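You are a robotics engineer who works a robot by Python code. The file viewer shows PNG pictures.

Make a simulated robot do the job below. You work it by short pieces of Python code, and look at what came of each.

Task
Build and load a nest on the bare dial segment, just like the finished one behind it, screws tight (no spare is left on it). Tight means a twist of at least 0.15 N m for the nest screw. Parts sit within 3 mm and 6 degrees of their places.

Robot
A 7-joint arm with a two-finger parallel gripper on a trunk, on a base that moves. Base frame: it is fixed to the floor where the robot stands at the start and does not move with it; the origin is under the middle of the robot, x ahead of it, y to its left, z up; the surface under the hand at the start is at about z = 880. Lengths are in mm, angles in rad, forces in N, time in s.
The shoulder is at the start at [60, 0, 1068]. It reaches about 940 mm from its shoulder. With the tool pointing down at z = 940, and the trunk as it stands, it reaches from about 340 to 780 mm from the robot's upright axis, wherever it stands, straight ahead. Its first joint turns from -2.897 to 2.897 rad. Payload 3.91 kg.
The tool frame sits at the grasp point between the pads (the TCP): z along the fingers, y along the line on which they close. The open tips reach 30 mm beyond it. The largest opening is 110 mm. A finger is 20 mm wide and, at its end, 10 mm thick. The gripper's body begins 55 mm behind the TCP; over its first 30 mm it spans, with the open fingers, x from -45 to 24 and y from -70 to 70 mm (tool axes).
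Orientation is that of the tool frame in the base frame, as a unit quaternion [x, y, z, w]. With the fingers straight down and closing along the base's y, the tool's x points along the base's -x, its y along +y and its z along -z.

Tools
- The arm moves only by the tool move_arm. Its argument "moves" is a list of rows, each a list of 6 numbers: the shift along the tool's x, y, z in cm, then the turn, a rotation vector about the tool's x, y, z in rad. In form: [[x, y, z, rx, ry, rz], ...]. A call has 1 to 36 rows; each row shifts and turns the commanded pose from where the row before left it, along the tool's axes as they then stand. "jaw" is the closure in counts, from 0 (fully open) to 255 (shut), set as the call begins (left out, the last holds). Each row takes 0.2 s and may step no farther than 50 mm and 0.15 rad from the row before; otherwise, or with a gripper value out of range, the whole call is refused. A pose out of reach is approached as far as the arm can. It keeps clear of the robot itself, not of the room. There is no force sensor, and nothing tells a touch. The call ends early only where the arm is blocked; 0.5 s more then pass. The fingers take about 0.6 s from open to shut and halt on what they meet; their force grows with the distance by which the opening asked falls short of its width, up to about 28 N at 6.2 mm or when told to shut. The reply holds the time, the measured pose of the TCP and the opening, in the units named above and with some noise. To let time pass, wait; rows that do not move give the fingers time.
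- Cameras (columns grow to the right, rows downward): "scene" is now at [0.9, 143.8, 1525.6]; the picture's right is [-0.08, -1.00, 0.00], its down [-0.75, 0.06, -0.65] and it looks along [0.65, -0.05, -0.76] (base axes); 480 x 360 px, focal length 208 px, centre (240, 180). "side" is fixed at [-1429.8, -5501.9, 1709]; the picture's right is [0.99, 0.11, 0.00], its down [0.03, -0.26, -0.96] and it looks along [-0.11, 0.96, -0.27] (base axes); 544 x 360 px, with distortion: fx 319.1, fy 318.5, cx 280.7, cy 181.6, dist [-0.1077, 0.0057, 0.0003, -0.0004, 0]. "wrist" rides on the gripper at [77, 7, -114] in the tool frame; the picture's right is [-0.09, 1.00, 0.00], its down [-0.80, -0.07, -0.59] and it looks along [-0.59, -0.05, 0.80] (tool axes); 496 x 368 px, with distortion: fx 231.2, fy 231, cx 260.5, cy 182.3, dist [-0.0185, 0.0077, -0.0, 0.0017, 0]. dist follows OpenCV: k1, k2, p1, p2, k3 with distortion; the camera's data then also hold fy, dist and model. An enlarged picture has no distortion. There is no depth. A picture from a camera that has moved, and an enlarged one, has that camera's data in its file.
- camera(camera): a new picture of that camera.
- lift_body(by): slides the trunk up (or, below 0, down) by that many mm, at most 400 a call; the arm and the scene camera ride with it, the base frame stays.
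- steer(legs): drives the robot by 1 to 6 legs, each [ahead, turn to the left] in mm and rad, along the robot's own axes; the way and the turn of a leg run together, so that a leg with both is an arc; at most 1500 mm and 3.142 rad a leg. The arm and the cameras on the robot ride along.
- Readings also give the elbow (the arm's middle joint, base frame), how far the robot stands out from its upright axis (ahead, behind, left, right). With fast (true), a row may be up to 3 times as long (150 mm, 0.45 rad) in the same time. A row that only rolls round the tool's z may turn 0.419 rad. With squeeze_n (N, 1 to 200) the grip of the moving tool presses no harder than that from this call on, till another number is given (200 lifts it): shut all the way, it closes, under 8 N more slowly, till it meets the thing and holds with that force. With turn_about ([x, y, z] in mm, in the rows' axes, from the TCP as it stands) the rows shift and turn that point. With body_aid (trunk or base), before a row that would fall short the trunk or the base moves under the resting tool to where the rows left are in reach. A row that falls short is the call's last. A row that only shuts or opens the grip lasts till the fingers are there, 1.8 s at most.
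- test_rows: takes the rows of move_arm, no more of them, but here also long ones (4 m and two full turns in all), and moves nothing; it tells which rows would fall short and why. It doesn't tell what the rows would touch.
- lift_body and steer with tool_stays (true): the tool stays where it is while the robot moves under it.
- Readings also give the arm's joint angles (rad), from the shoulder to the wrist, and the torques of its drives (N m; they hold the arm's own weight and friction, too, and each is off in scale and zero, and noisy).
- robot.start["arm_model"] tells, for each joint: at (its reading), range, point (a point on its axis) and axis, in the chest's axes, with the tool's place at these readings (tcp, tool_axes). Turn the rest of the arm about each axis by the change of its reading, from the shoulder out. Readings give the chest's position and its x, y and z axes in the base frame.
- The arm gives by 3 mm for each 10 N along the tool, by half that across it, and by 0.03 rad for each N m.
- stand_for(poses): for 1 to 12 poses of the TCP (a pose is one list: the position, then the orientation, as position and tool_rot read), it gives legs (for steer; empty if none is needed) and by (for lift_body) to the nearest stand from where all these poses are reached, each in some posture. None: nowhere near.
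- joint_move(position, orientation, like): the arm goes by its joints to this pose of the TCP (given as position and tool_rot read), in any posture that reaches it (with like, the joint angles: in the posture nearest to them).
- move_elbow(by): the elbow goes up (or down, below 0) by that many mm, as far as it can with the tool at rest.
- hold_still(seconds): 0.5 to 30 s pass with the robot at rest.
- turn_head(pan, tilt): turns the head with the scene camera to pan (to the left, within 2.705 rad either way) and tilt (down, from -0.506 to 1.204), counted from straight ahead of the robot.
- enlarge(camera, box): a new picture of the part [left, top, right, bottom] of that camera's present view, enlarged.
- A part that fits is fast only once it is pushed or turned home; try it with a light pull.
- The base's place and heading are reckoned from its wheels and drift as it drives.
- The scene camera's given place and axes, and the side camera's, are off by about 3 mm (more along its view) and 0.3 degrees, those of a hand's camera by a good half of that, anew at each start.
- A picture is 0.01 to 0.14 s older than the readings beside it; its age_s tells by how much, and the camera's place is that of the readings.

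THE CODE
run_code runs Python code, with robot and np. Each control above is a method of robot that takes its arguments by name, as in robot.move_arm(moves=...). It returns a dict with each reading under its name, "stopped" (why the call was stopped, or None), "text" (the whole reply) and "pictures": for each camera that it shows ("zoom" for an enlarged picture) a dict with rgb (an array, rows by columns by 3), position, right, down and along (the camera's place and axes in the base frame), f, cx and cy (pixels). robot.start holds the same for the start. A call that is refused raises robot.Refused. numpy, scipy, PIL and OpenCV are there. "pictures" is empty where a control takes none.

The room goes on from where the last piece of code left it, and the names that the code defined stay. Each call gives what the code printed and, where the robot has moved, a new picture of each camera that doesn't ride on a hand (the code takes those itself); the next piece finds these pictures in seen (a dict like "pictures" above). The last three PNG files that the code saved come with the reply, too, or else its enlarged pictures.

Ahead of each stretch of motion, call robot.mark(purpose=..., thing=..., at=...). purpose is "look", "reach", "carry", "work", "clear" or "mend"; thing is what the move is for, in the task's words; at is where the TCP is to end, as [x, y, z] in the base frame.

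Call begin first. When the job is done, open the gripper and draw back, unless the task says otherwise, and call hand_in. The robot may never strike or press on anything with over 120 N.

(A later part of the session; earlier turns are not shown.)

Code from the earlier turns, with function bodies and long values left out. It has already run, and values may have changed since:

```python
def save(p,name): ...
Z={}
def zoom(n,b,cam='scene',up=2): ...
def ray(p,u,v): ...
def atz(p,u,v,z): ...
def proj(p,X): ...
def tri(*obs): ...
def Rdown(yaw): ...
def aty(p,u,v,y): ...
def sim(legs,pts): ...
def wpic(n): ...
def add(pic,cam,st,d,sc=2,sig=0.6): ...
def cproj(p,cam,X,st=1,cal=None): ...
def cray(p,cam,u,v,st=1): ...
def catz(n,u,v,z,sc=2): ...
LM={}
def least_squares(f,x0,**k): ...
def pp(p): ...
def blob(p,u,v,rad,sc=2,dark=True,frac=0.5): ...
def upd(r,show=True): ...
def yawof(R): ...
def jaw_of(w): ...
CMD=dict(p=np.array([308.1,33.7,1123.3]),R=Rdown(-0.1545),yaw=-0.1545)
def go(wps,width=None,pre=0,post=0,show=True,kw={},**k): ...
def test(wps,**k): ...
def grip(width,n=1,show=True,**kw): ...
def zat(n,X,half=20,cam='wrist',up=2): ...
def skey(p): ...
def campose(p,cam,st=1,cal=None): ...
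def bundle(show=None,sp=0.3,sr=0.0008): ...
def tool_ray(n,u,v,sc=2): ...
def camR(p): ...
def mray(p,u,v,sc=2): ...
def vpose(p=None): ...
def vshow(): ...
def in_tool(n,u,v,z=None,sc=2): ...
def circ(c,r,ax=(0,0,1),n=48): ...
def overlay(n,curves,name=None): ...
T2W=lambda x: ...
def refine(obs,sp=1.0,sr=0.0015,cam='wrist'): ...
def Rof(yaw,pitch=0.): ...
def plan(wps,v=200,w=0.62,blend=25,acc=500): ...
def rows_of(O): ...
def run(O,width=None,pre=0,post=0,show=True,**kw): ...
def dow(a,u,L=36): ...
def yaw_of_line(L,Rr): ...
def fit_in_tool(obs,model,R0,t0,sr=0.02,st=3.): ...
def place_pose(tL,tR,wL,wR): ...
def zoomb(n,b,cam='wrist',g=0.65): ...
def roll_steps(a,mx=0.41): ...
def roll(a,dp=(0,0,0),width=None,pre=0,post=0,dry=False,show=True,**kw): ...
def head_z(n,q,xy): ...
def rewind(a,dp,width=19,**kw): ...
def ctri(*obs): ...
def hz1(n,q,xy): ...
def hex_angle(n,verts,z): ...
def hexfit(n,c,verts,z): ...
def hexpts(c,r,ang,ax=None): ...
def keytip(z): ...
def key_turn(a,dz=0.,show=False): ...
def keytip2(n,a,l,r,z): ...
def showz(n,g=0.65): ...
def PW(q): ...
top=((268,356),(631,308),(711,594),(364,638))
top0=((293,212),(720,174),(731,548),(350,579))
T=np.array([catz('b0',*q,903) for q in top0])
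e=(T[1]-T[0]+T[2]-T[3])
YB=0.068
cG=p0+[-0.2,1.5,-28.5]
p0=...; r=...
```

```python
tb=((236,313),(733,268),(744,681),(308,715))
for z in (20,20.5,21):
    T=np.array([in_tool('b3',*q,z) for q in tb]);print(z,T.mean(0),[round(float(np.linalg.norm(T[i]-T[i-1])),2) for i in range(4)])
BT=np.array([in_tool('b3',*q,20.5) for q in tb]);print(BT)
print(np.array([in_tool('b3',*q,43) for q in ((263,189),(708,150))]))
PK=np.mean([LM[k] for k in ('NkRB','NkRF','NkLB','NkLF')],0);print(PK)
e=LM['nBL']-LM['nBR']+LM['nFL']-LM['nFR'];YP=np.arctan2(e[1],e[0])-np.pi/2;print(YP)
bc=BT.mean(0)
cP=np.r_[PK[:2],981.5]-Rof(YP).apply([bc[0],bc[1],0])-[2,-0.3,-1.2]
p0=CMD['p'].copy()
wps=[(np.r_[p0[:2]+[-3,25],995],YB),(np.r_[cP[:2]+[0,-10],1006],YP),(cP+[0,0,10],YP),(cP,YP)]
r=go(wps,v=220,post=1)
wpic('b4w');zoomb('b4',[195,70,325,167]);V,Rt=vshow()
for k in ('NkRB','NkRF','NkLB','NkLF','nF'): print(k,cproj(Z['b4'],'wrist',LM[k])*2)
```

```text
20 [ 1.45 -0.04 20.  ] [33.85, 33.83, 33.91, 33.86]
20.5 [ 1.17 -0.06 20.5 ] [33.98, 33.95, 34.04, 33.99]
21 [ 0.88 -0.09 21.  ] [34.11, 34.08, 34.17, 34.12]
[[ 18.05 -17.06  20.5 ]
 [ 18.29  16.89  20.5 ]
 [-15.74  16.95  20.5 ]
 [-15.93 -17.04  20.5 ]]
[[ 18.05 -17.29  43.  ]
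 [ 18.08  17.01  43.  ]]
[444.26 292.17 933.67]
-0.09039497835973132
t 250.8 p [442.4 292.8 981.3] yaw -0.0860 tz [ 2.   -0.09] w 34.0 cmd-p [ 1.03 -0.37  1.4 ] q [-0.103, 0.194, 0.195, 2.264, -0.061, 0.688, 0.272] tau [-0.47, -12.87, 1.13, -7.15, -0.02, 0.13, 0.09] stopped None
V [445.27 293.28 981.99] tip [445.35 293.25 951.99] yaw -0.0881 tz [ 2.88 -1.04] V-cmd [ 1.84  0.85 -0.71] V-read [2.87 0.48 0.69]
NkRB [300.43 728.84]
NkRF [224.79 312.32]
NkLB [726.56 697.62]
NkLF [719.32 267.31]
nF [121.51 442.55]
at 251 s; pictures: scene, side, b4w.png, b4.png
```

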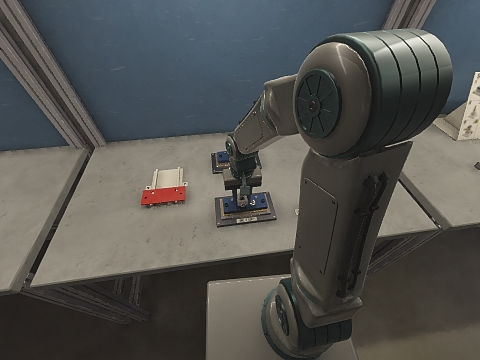

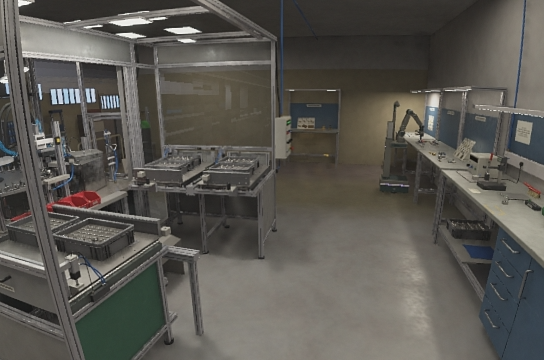

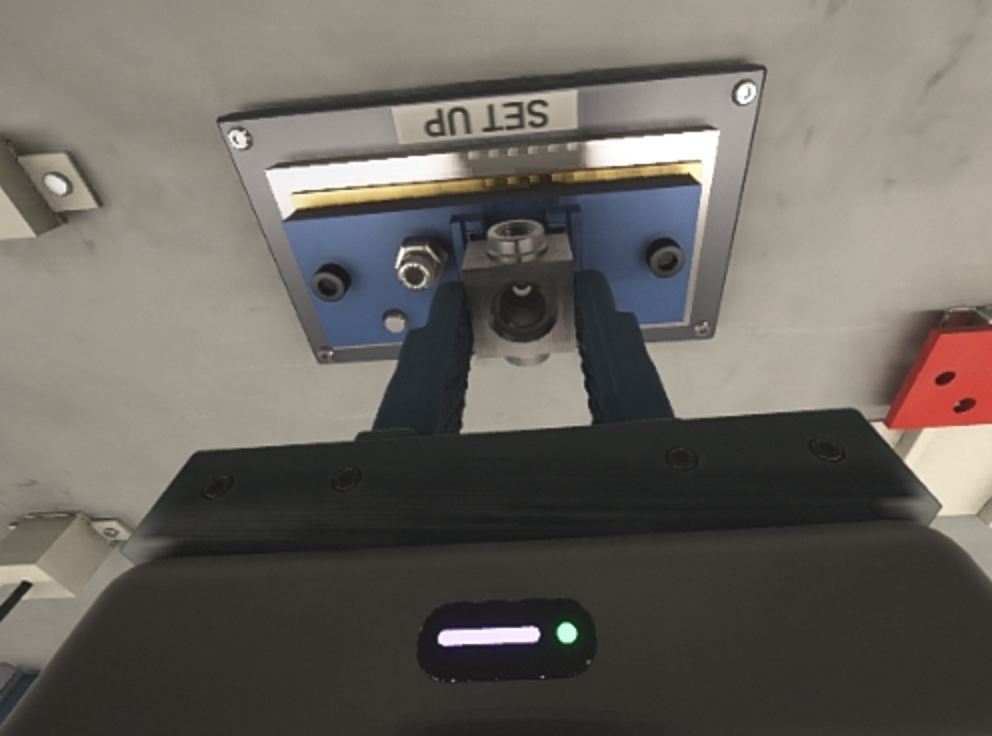

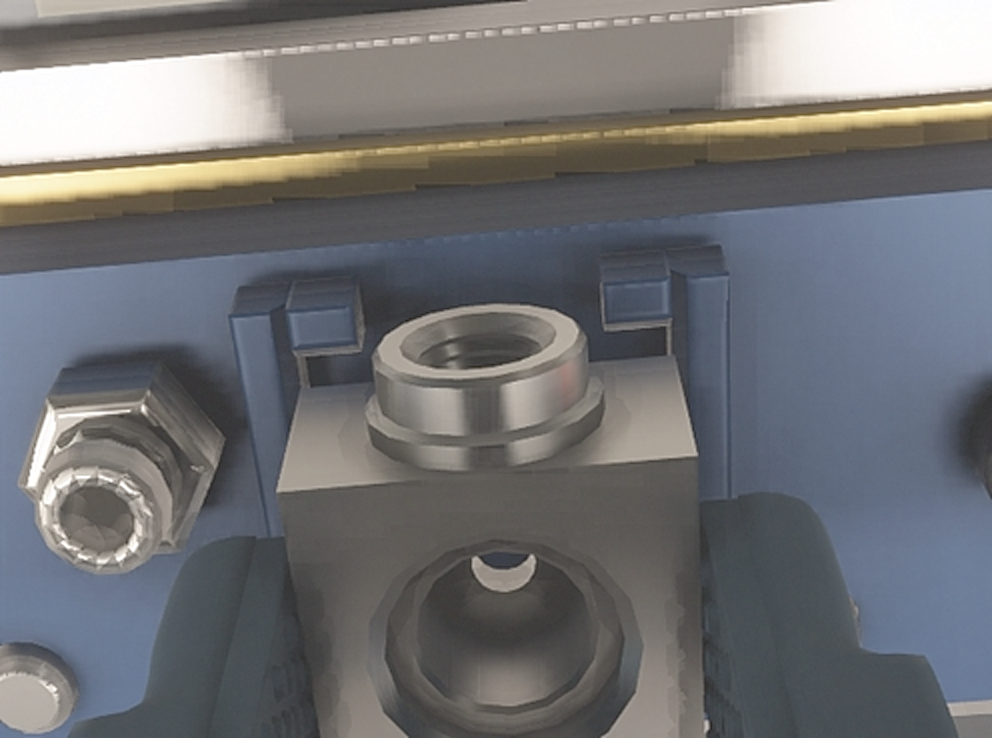

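```python
zoomb('b4l',[130,90,230,164],g=0.5);zoomb('b4r',[280,75,380,149],g=0.5)
for n in ('b4l','b4r'):
    for k in ('nFR','nFL','NkRF','NkLF','nSL','nSR'): print(n,k,cproj(Z[n],'wrist',LM[k])*2)
```

```text
b4l nFR [101.62 212.58]
b4l nFL [2170.23   27.4 ]
b4l NkRF [932.1  213.09]
b4l NkLF [1574.21  154.65]
b4l nSL [1972.14  358.24]
b4l nSR [357.85 487.13]
b4r nFR [-1390.51   358.51]
b4r nFL [693.64 171.94]
b4r NkRF [-553.8   359.02]
b4r NkLF [ 93.14 300.14]
b4r nSL [494.06 505.27]
b4r nSR [-1132.36   635.12]
at 251 s; pictures: b4l.png, b4r.png
```

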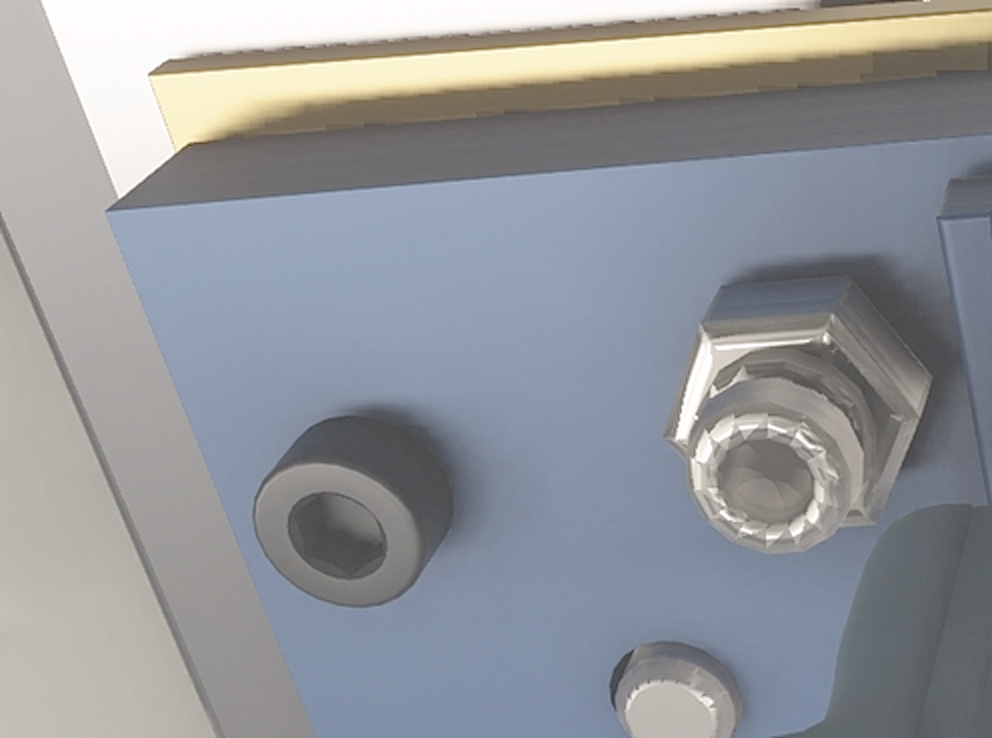

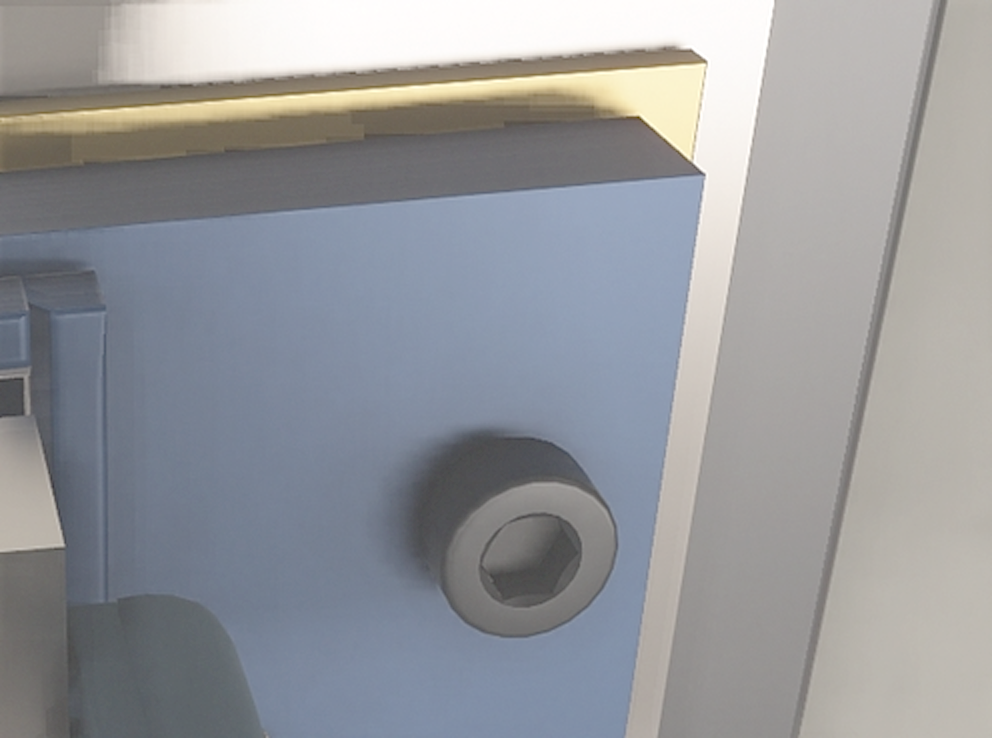

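```python
refine({'b4l':{'nFR':(106,211),'NkRF':(937,217)},'b4r':{'nFL':(705,175),'NkLF':(106,307)}},sp=1.2,sr=0.002)
V,Rt=vshow()
bb=T2W([1.1,-0.1,43.]);print('body bottom centre',bb,'pocket',PK,PK-bb)
print('body yaw', yaw_of_line(T2W(BT[1]),T2W(BT[0])), 'plate', yaw_of_line(LM['nFL'],LM['nFR']))
```

```text
refine [-0.54 -0.57  0.58] [-0.79  0.29 -2.39] res [-0.3  1.   1.2 -0.6  0.6  1.  -1.4 -1.3]
V [445.15 292.79 981.24] tip [445.25 292.72 951.24] yaw -0.0861 tz [ 3.45 -2.34] V-cmd [ 1.72  0.36 -1.46] V-read [ 2.75 -0.01 -0.06]
body bottom centre [444.19 292.68 938.24] pocket [444.26 292.17 933.67] [ 0.06 -0.51 -4.57]
body yaw -0.07893875702208306 plate -0.0894921962239976
at 251 s; pictures: none, as the robot has not moved
```

```python
p0=CMD['p'].copy();Y2=YP-0.005
r=run(np.array([np.r_[p0+[0,-0.5,-h],Y2] for h in (2,5,8,10.5,12.3,13.3)]),post=1)
zoomb('b5',[195,70,325,167]);V,Rt=vshow()
zoomb('b5s',[216.5,186,276.5,231],'scene')
```

```text
t 252.3 p [443.6 293.5 967.7] yaw -0.0940 tz [ 2.   -0.09] w 34.0 cmd-p [-0.17 -1.57  1.7 ] q [-0.108, 0.225, 0.19, 2.274, -0.072, 0.648, 0.29] tau [0.52, -13.54, 1.4, -6.14, 0.2, 0.05, 0.01] stopped None
V [445.65 292.76 967.95] tip [445.65 292.78 937.95] yaw -0.0952 tz [0.08 0.86] V-cmd [ 2.22  0.83 -1.45] V-read [ 2.05 -0.74  0.25]
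at 252 s; pictures: scene, side, b5.png, b5s.png
```

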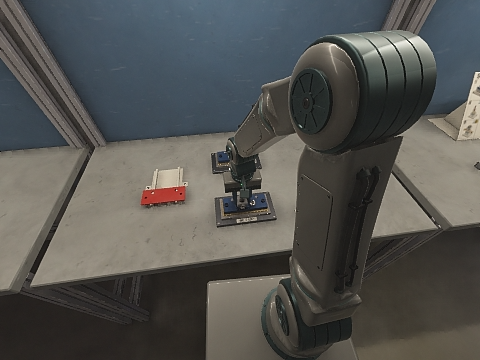

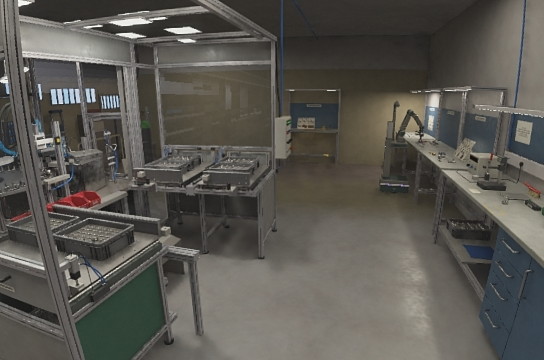

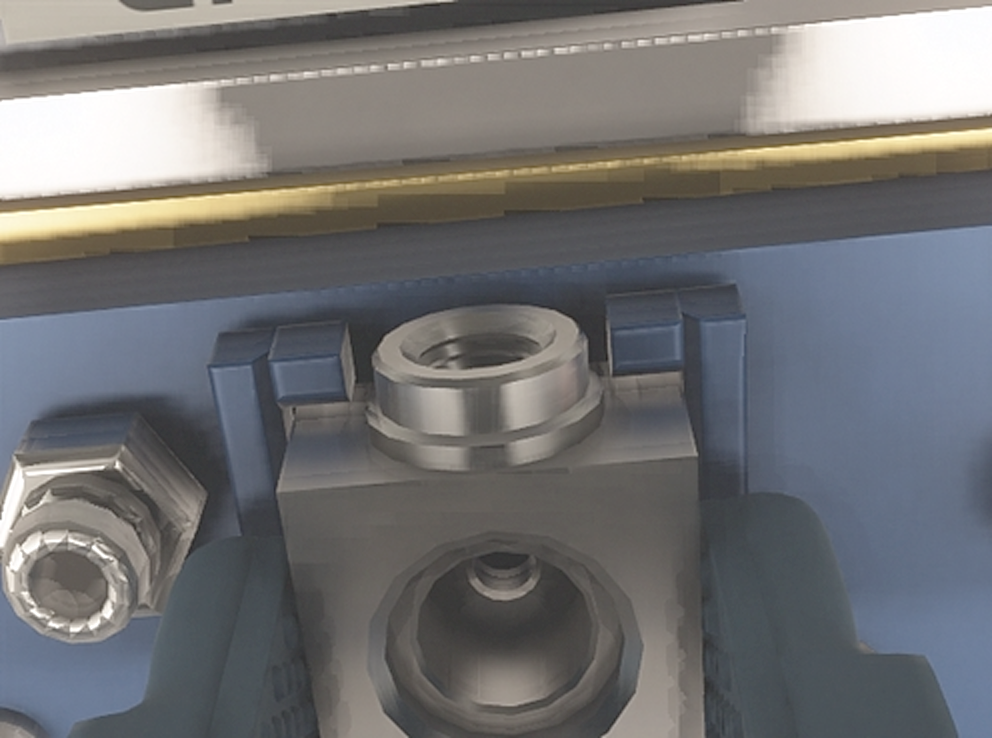

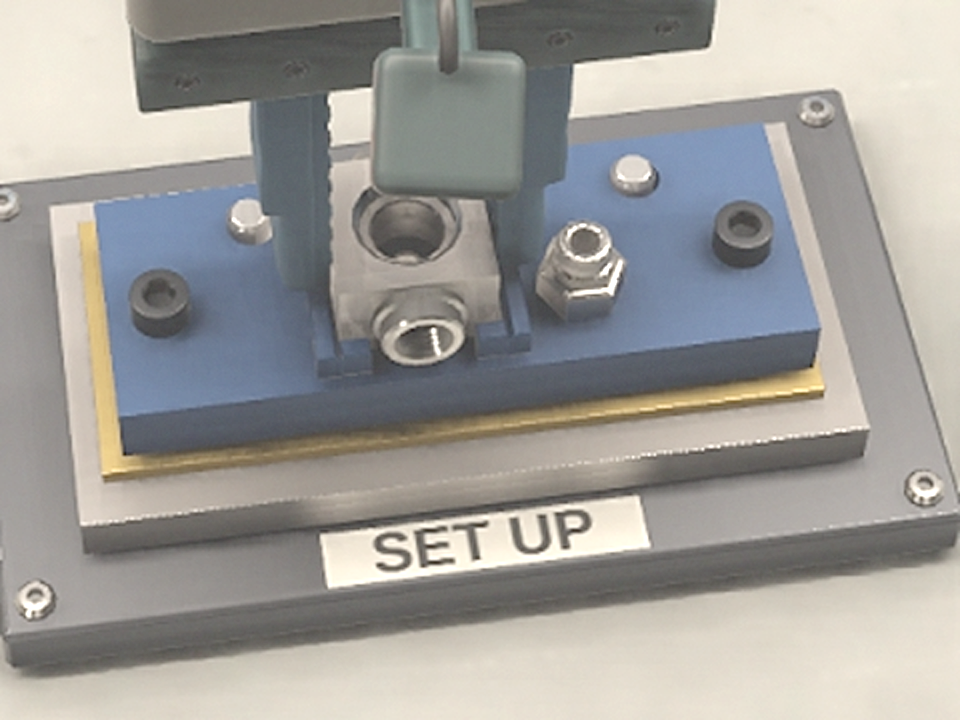

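```python
p0=CMD['p'].copy()
robot.mark(purpose='clear',thing='valve body',at=[float(p0[0]),float(p0[1]),992.])
r=grip(38.5,2,show=False)
r=go([(p0+[0,0,22],Y2)],v=70)
zoomb('b6',[195,70,325,167])
cI=np.array([473.8-2.6,-128.9+0.3,953.])
robot.mark(purpose='reach',thing='insert for the valve body',at=[471.2,-128.6,933.])
wps=[(p0+[2,-20,32],Y2),(cI+[-2,20,35],Y2),(cI,Y2)]
r=go(wps,width=30,post=1)
wpic('i0w');zoomb('i0',[215,105,305,172]);V,Rt=vshow()
```

```text
t 254.2 p [443.7 291.5 990.7] yaw -0.0940 tz [ 2.   -0.09] w 37.8 cmd-p [-0.27  0.43  0.7 ] q [-0.101, 0.176, 0.195, 2.255, -0.052, 0.712, 0.272] tau [0.94, -12.79, 1.21, -6.46, 0.14, 0.09, -0.05] stopped None
t 257.2 p [ 472.1 -127.8  948.8] yaw -0.0940 tz [ 2.   -0.09] w 29.9 cmd-p [-0.9 -0.8  4.2] q [0.585, 0.614, -0.045, 1.674, 0.037, 0.853, -0.705] tau [0.02, -22.45, 0.42, -6.9, -0.03, -0.1, 0.05] stopped None
V [ 472.83 -128.33  949.9 ] tip [ 472.86 -128.3   919.9 ] yaw -0.0951 tz [0.81 0.94] V-cmd [ 1.63  0.27 -3.1 ] V-read [ 0.73 -0.53  1.1 ]
at 257 s; pictures: scene, side, b6.png, i0w.png, i0.png
```

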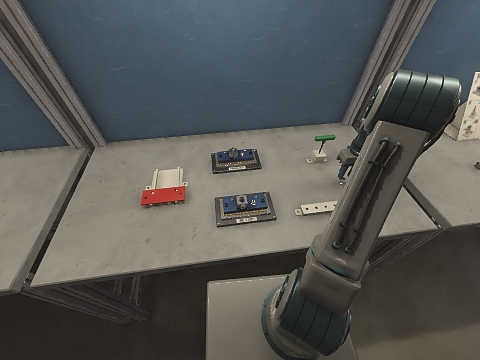

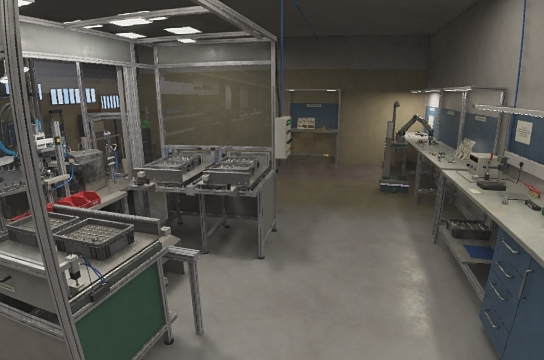

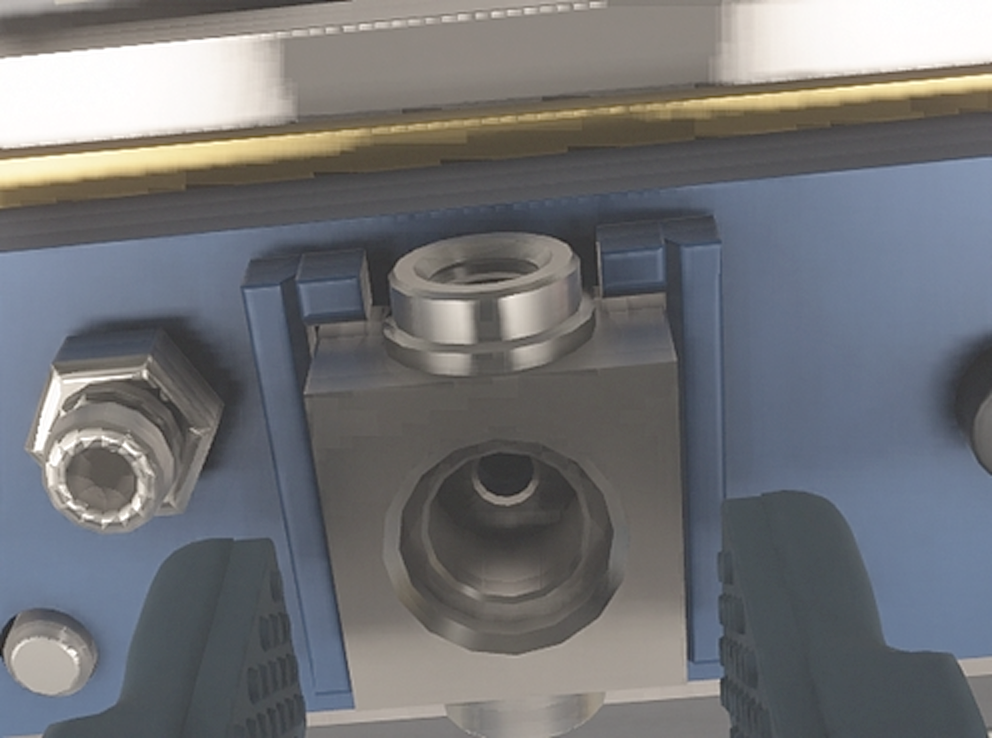

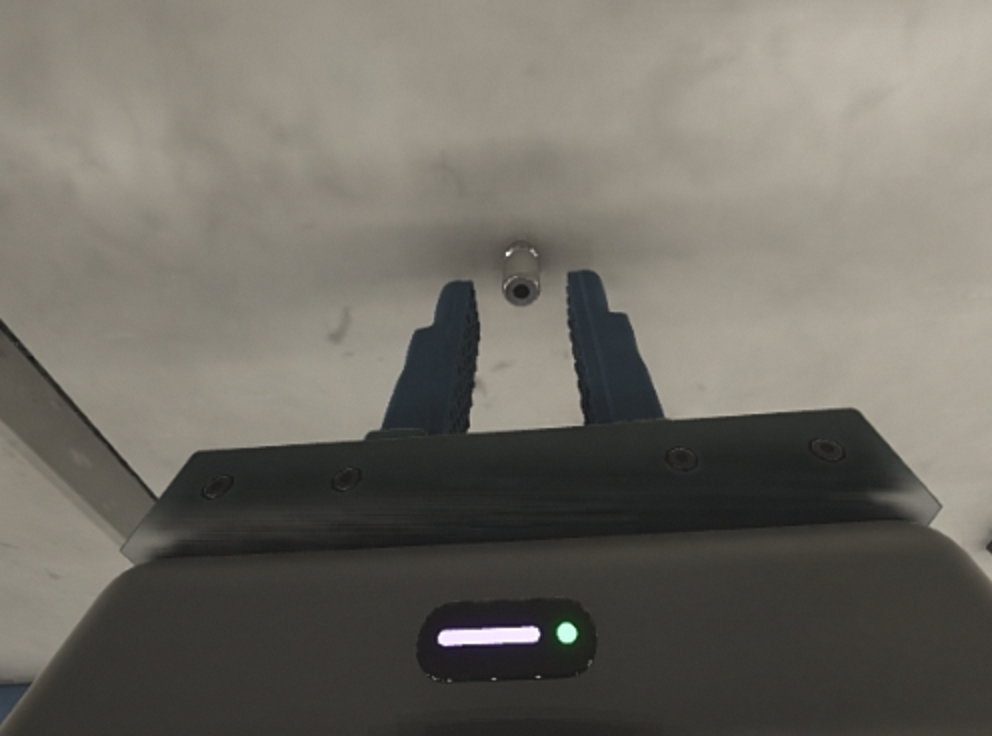

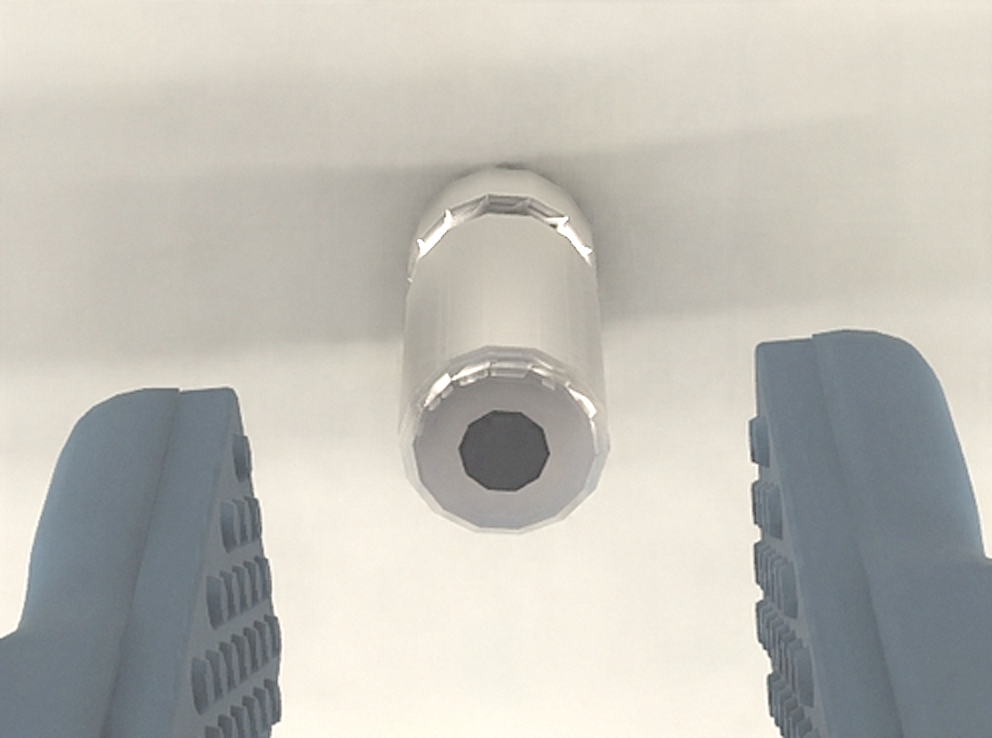

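```python
it=catz('i0',504,451,912);print('insert top',it,'V',V,'dia',np.linalg.norm(catz('i0',398,445,911)-catz('i0',610,445,911)))
print('foot near edge',catz('i0',505,165,880))
print(ctri(('i0',(504,451)),('f0i',(553,529))))
Vs,Rs=V,Rt
refine({'b6':{'NkRF':(243,288),'NkLF':(721,243),'NkRB':(313,696),'NkLB':(722,662)}},sp=1.2,sr=0.002)
tb6=((304,394),(678,360),(687,683),(357,709))
for z in (948,948.5,949):
    T=np.array([catz('b6',*q,z) for q in tb6]);print(z,T.mean(0),[round(float(np.linalg.norm(T[i]-T[i-1])),2) for i in range(4)])
T=np.array([catz('b6',*q,948.4) for q in tb6]);BC=T.mean(0);print('yaw',yaw_of_line(T[1],T[0]),yaw_of_line(T[2],T[3]))
overlay('b3',[[ (lambda V_,R_:V_+R_.apply([bc[0]+rr*np.cos(a),bc[1]+rr*np.sin(a),zz]))(*vpose(Z['b3'])) for a in np.linspace(0,2*np.pi,49)] for rr,zz in ((11.7,20.5),(10.2,22),(8,24.5),(7.4,25.3))])
```

```text
insert top [ 473.02 -128.64  912.  ] V [ 472.83 -128.33  949.9 ] dia 13.933933948870964
foot near edge [ 466.22 -127.23  880.  ]
[ 473.24 -128.61  912.25]
refine [-0.04 -1.66  0.04] [ 0.86  3.16 -3.32] res [-0.5  0.1 -1.6  0.1  0.4 -0.7  2.   0.3]
948 [443.82 292.86 948.  ] [33.76, 34.0, 33.85, 33.76]
948.5 [443.58 292.9  948.5 ] [33.65, 33.88, 33.74, 33.65]
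949 [443.33 292.94 949.  ] [33.54, 33.77, 33.63, 33.54]
yaw -0.08676740694392437 -0.08942198252285834
at 257 s; pictures: b3_o.png
```

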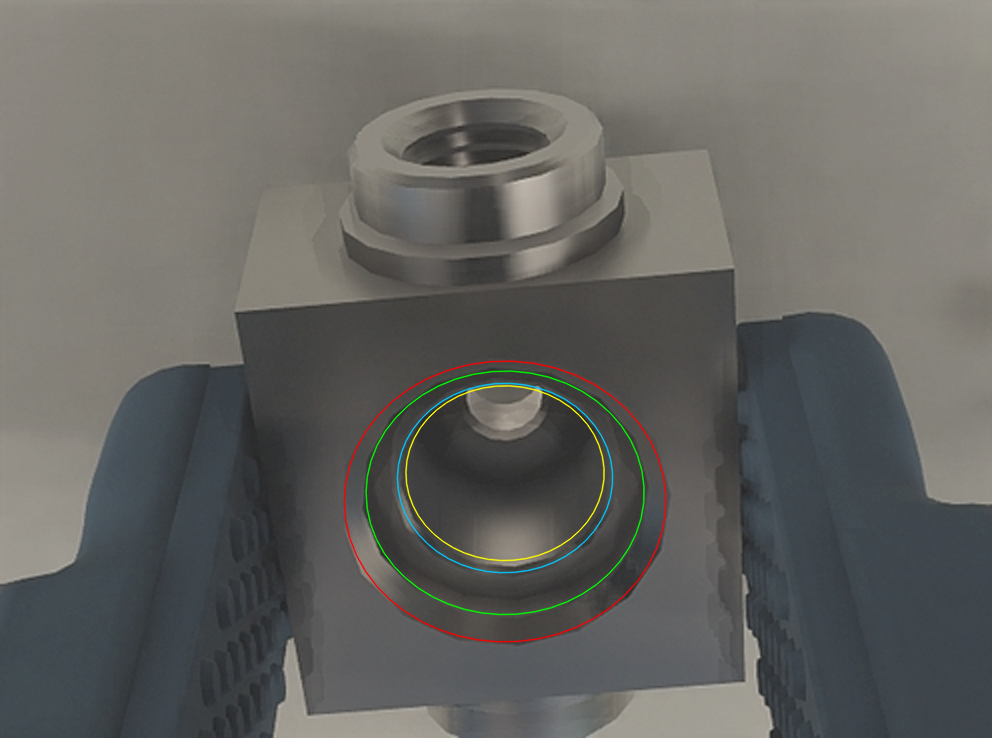

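```python
p0=CMD['p'].copy();cG=p0+[0.2,-0.3,-19.5]
r=go([(cG,Y2)],width=23,v=60)
zoomb('i1',[215,105,305,172]);V,Rt=vshow()
print(cproj(Z['i1'],'wrist',np.r_[V[:2],912])*2)
```

```text
t 258.2 p [ 471.8 -128.4  930.8] yaw -0.0940 tz [ 2.   -0.09] w 23.0 cmd-p [-0.4 -0.5  2.7] q [0.586, 0.644, -0.044, 1.682, 0.037, 0.815, -0.707] tau [-0.1, -22.96, 0.73, -7.13, 0.05, -0.1, 0.06] stopped None
V [ 474.19 -129.35  930.78] tip [ 474.21 -129.31  900.78] yaw -0.0957 tz [0.53 1.17] V-cmd [ 2.79 -0.45 -2.72] V-read [ 2.39 -0.95 -0.02]
[509.24 597.84]
at 258 s; pictures: scene, side, i1.png
```

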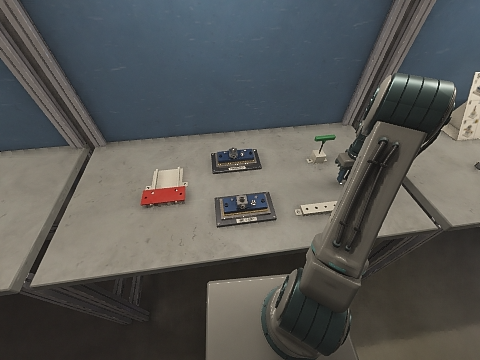

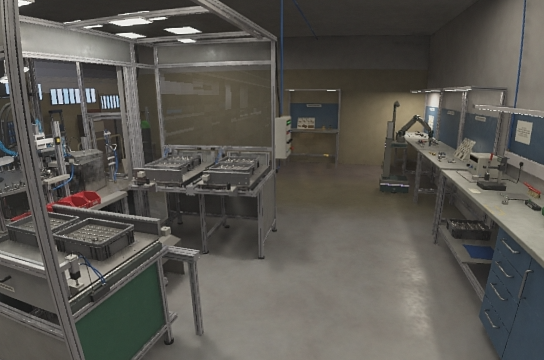

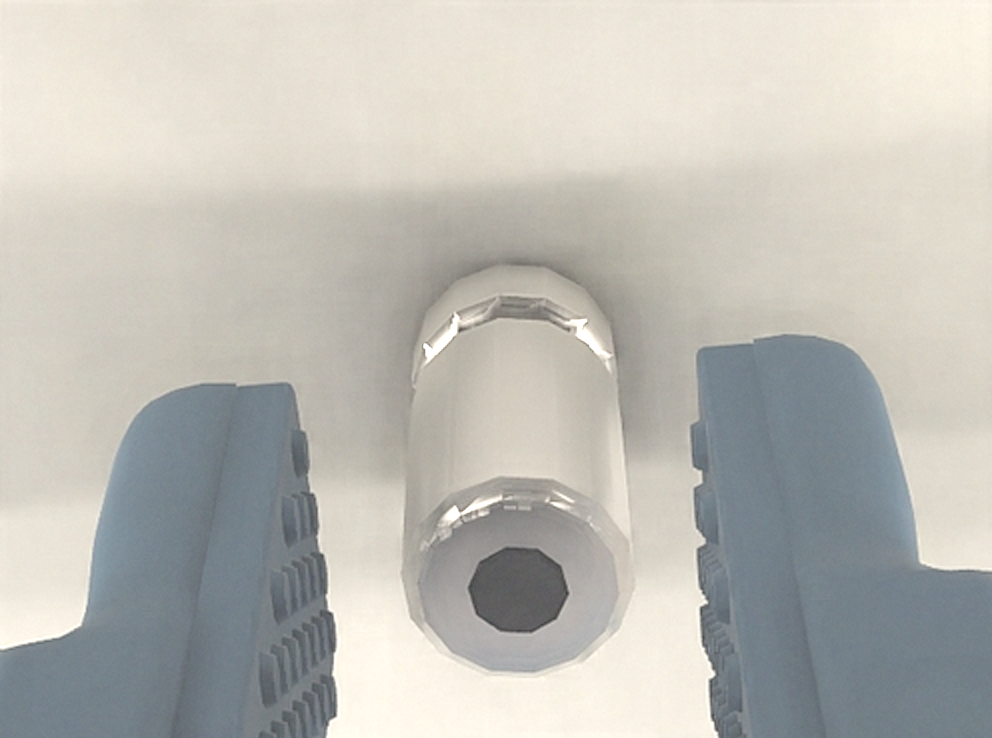

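```python
r=grip(0,1,squeeze_n=15)
zoomb('i2',[215,105,305,172])
if 11<r['width']<15.5:
    robot.mark(purpose='carry',thing='insert into the valve body',at=[441.8,292.5,984.])
    p0=CMD['p'].copy()
    r=go([(p0+[0,0,16],Y2)],v=35)
    zoomb('i3',[215,105,305,172]);V,Rt=vshow()
```

```text
t 259.1 p [ 471.9 -128.4  930.7] yaw -0.0940 tz [ 2.   -0.09] w 13.0 cmd-p [-0.5 -0.5  2.8] q [0.586, 0.644, -0.044, 1.682, 0.037, 0.815, -0.707] tau [0.2, -21.92, 0.32, -6.87, 0.08, 0.02, 0.04] stopped None
t 260.1 p [ 472.9 -128.9  946.7] yaw -0.0940 tz [ 2.   -0.09] w 13.0 cmd-p [-1.5  0.   2.8] q [0.585, 0.621, -0.044, 1.67, 0.035, 0.85, -0.703] tau [1.05, -23.14, 0.3, -7.09, 0.05, -0.04, -0.03] stopped None
V [ 474.67 -129.06  947.29] tip [ 474.8  -129.06  917.29] yaw -0.0930 tz [4.39 0.1 ] V-cmd [ 3.27 -0.16 -2.21] V-read [ 1.77 -0.16  0.59]
at 260 s; pictures: scene, side, i2.png, i3.png
```

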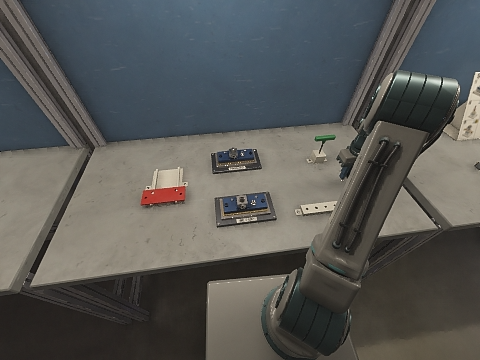

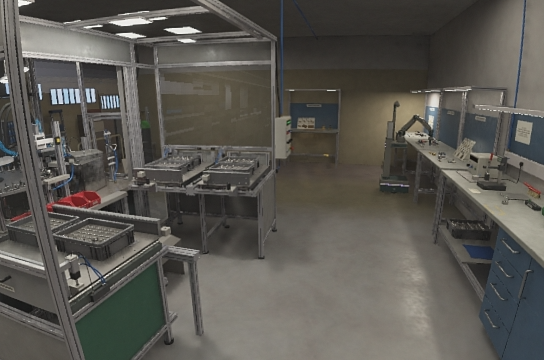

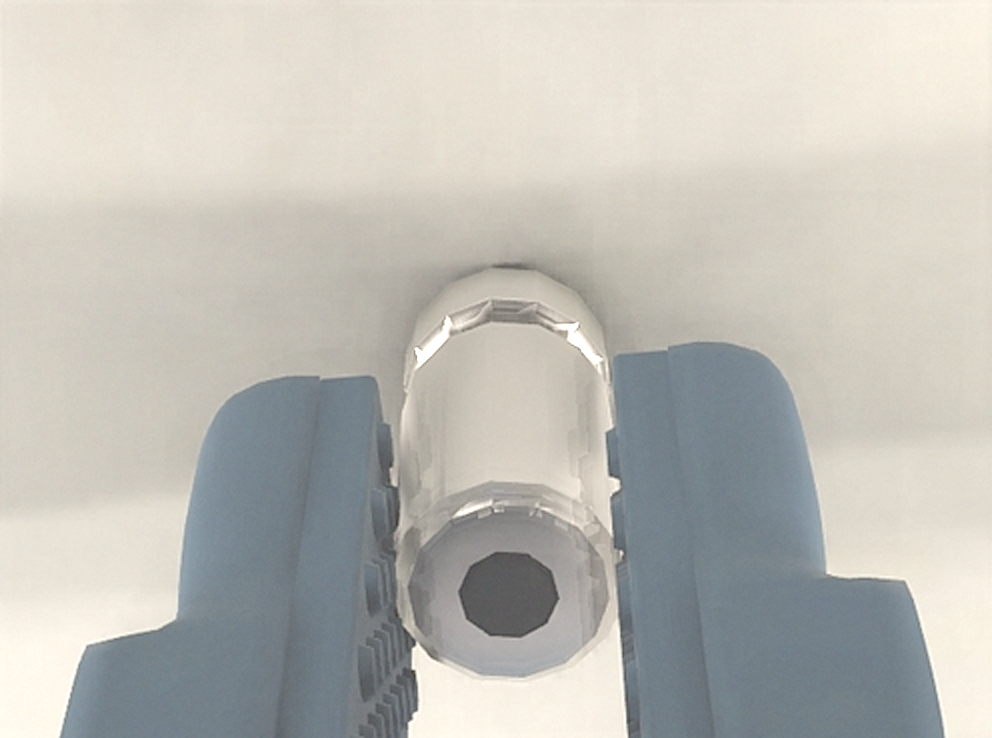

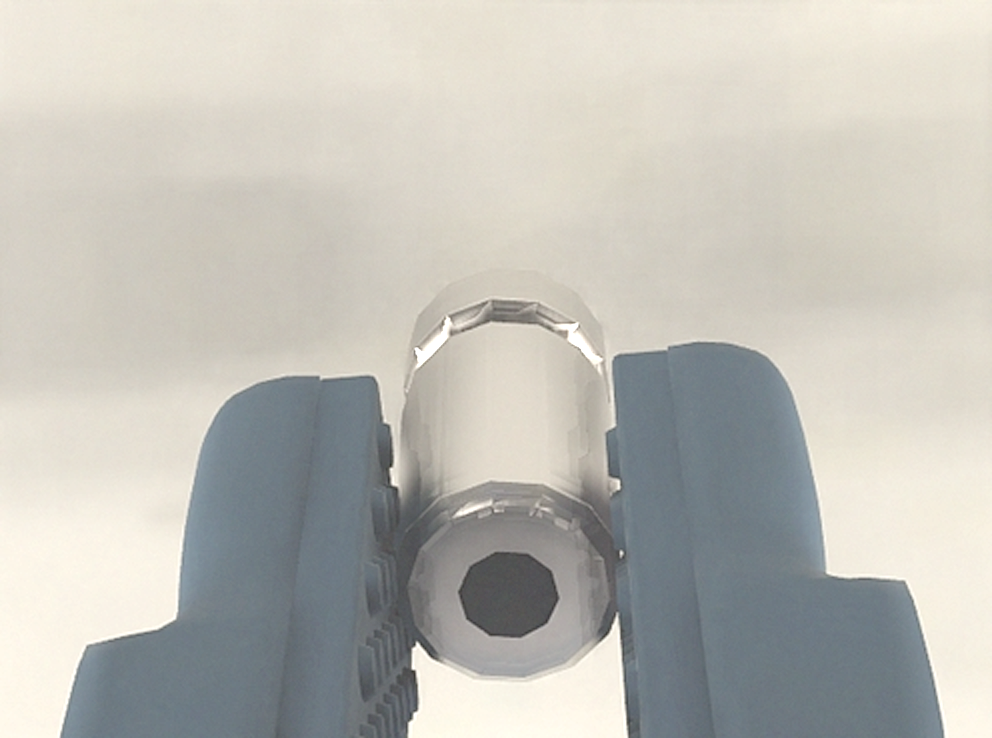

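```python
itop=in_tool('i3',508,594,18.8);print(itop,in_tool('i3',510,268,50.0))
IT=np.array([itop[0],itop[1],50.8])
BC=np.array([443.9,292.8,948.4])
cP=np.r_[BC[:2],948.4+50.8+2.5]-Rof(Y2).apply([IT[0],IT[1],0])-[2,0.4,-1.4]
p0=CMD['p'].copy()
wps=[(np.r_[p0[:2]+[-2,30],1005],Y2),(np.r_[cP[:2]+[0,-10],1018],Y2),(cP+[0,0,6],Y2),(cP,Y2)]
r=go(wps,v=200,post=1)
zoomb('i4',[205,85,315,167]);zoomb('i4l',[140,85,240,159],g=0.5);zoomb('i4r',[275,70,375,144],g=0.5);V,Rt=vshow()
for n in ('i4l','i4r'):
    for k in ('nFR','nFL','NkRF','NkLF'): print(n,k,cproj(Z[n],'wrist',LM[k])*2)
```

```text
[ 0.26 -0.07 18.8 ] [ 7.22  0.75 50.  ]
t 263.3 p [441.3 293.6 999.4] yaw -0.0940 tz [0. 0.] w 13.0 cmd-p [ 0.87 -1.15  3.7 ] q [-0.096, 0.154, 0.202, 2.246, -0.045, 0.745, 0.269] tau [0.73, -12.7, 1.23, -6.7, 0.17, -0.05, -0.03] stopped None
V [ 444.01  294.31 1000.29] tip [444.03 294.31 970.29] yaw -0.0943 tz [ 0.5  -0.17] V-cmd [ 1.84  1.86 -2.81] V-read [2.71 0.71 0.89]
i4l nFR [ 93.92 210.16]
i4l nFL [1982.06   26.48]
i4l NkRF [853.39 202.97]
i4l NkLF [1437.96  145.14]
i4r nFR [-1248.45   356.1 ]
i4r nFL [652.36 171.19]
i4r NkRF [-483.89  348.86]
i4r NkLF [104.6  290.65]
at 263 s; pictures: scene, side, i4.png, i4l.png, i4r.png
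```

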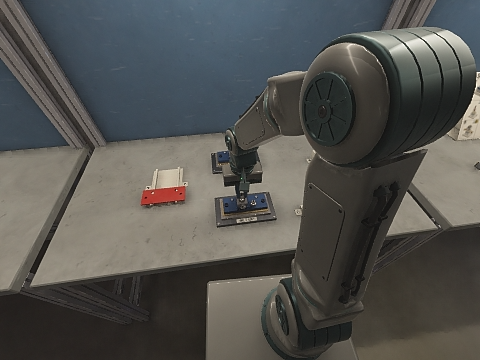

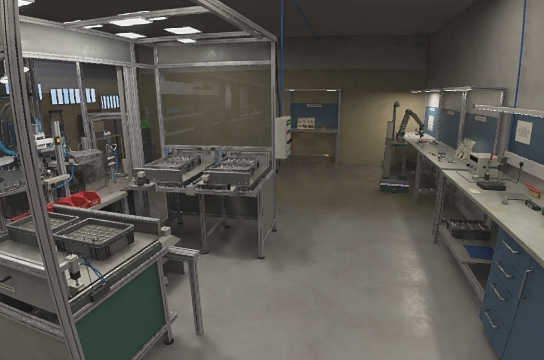

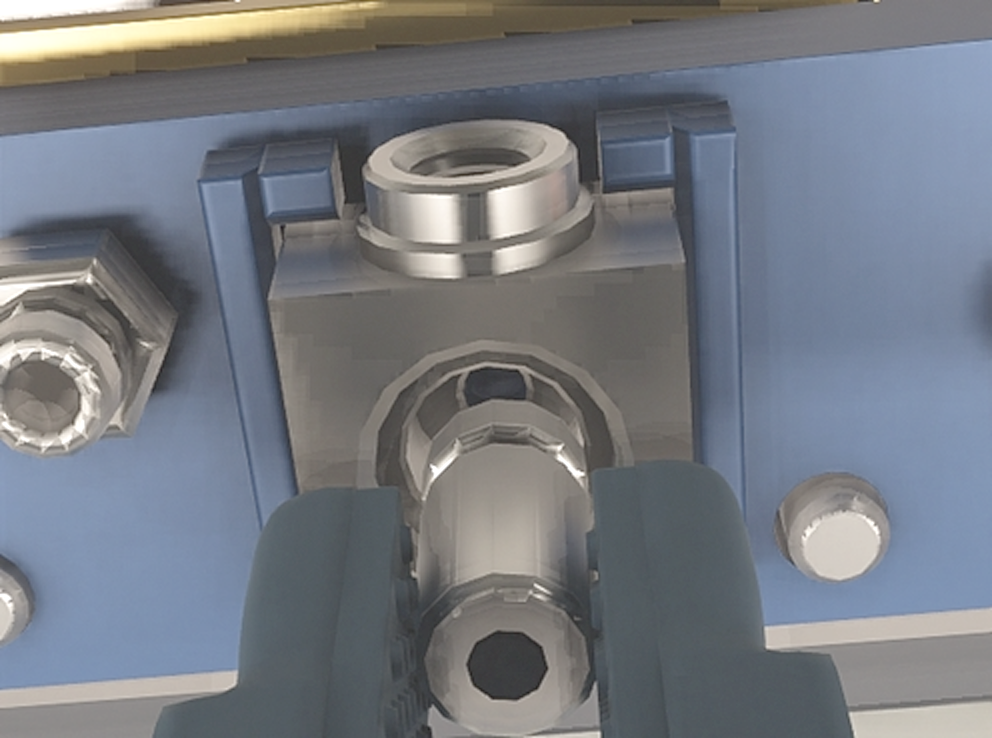

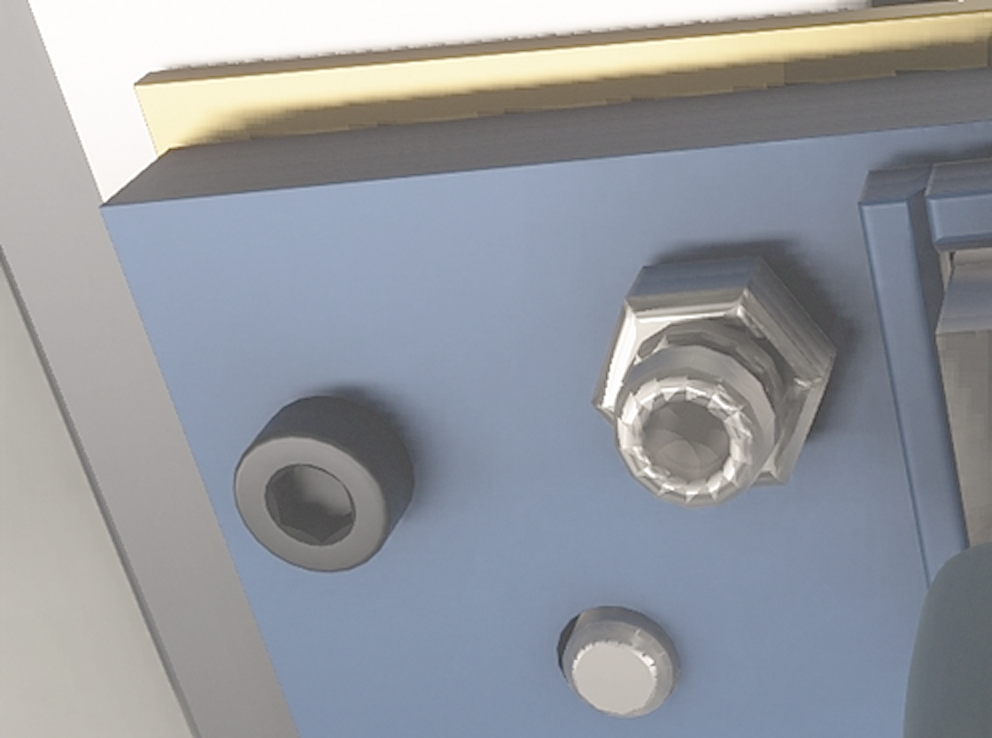

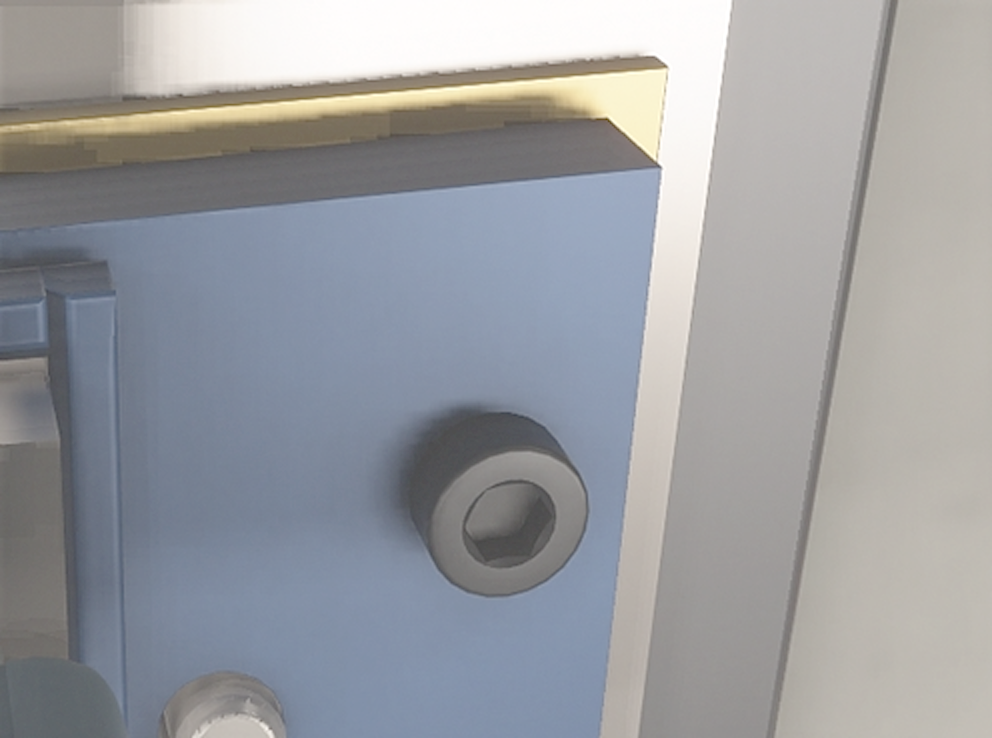

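```python
refine({'i4l':{'nFR':(101,206),'NkRF':(859,204)},'i4r':{'nFL':(661,167),'NkLF':(116,293)}},sp=1.2,sr=0.002)
V,Rt=vshow()
a=catz('i4',269,301,948.4);b=catz('i4',685,263,948.4);u=(b-a)/np.linalg.norm(b-a);cB2=(a+b)/2+17*np.array([u[1],-u[0],0]);print(np.linalg.norm(b-a),cB2)
ib=T2W(IT);print('insert bottom',ib,cB2-ib)
overlay('i4',[circ(cB2,11.7),circ(cB2-[0,0,4],8),circ(ib+[0,0,0.8],7)])
```

```text
refine [-0.52 -0.24  0.21] [-1.24 -0.43 -0.66] res [-0.3  1.2  1.  -1.1  0.6  1.6 -1.3 -1.7]
V [ 443.98  293.73 1000.08] tip [444.02 293.69 970.08] yaw -0.0940 tz [ 1.59 -1.12] V-cmd [ 1.81  1.28 -3.02] V-read [2.68 0.13 0.68]
33.77300954713165 [444.25 292.7  948.4 ]
insert bottom [443.79 293.62 949.28] [ 0.46 -0.92 -0.88]
at 263 s; pictures: i4_o.png
```

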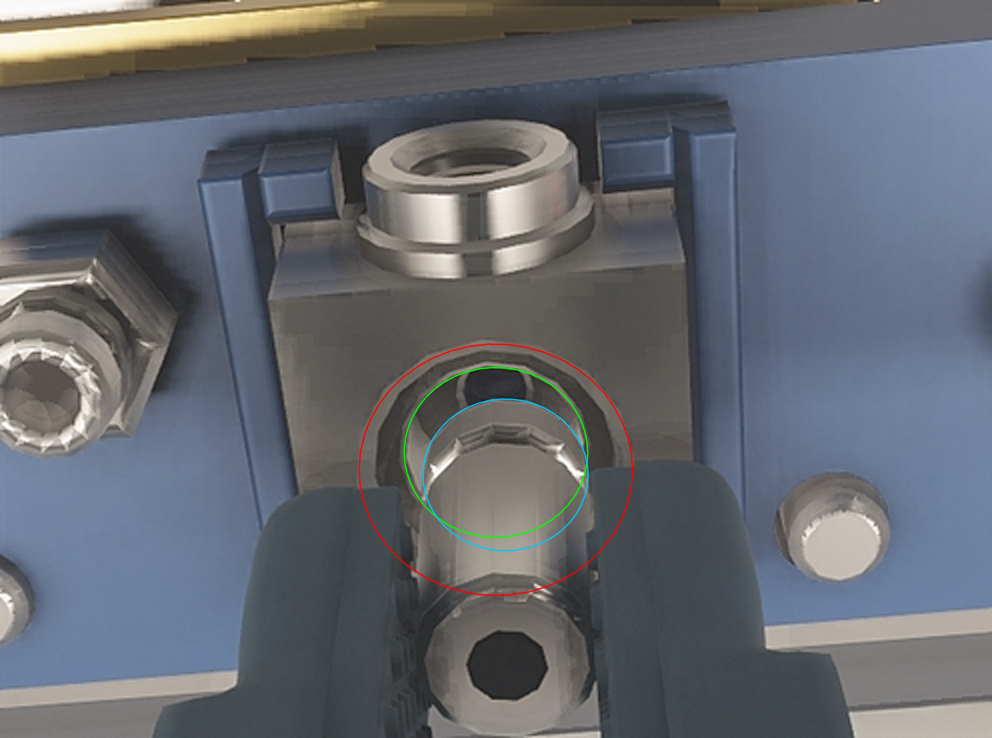

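```python
p0=CMD['p'].copy();d=np.array([0.1,-0.9,0])
r=run(np.array([np.r_[p0+d+[0,0,-h],Y2] for h in (1.5,3.5,5.5,8,10)]))
zoomb('i5',[205,85,315,167]);V,Rt=vshow()
```

```text
t 264.7 p [442.  291.6 990.7] yaw -0.0940 tz [ 2.   -0.09] w 13.0 cmd-p [ 0.27 -0.05  2.4 ] q [-0.096, 0.175, 0.199, 2.257, -0.052, 0.714, 0.272] tau [0.18, -12.51, 1.16, -6.49, 0.12, 0.03, 0.04] stopped None
V [443.92 291.51 991.02] tip [443.99 291.54 961.02] yaw -0.0945 tz [2.36 0.84] V-cmd [ 1.65 -0.04 -2.08] V-read [ 1.92 -0.09  0.32]
at 265 s; pictures: scene, side, i5.png
```

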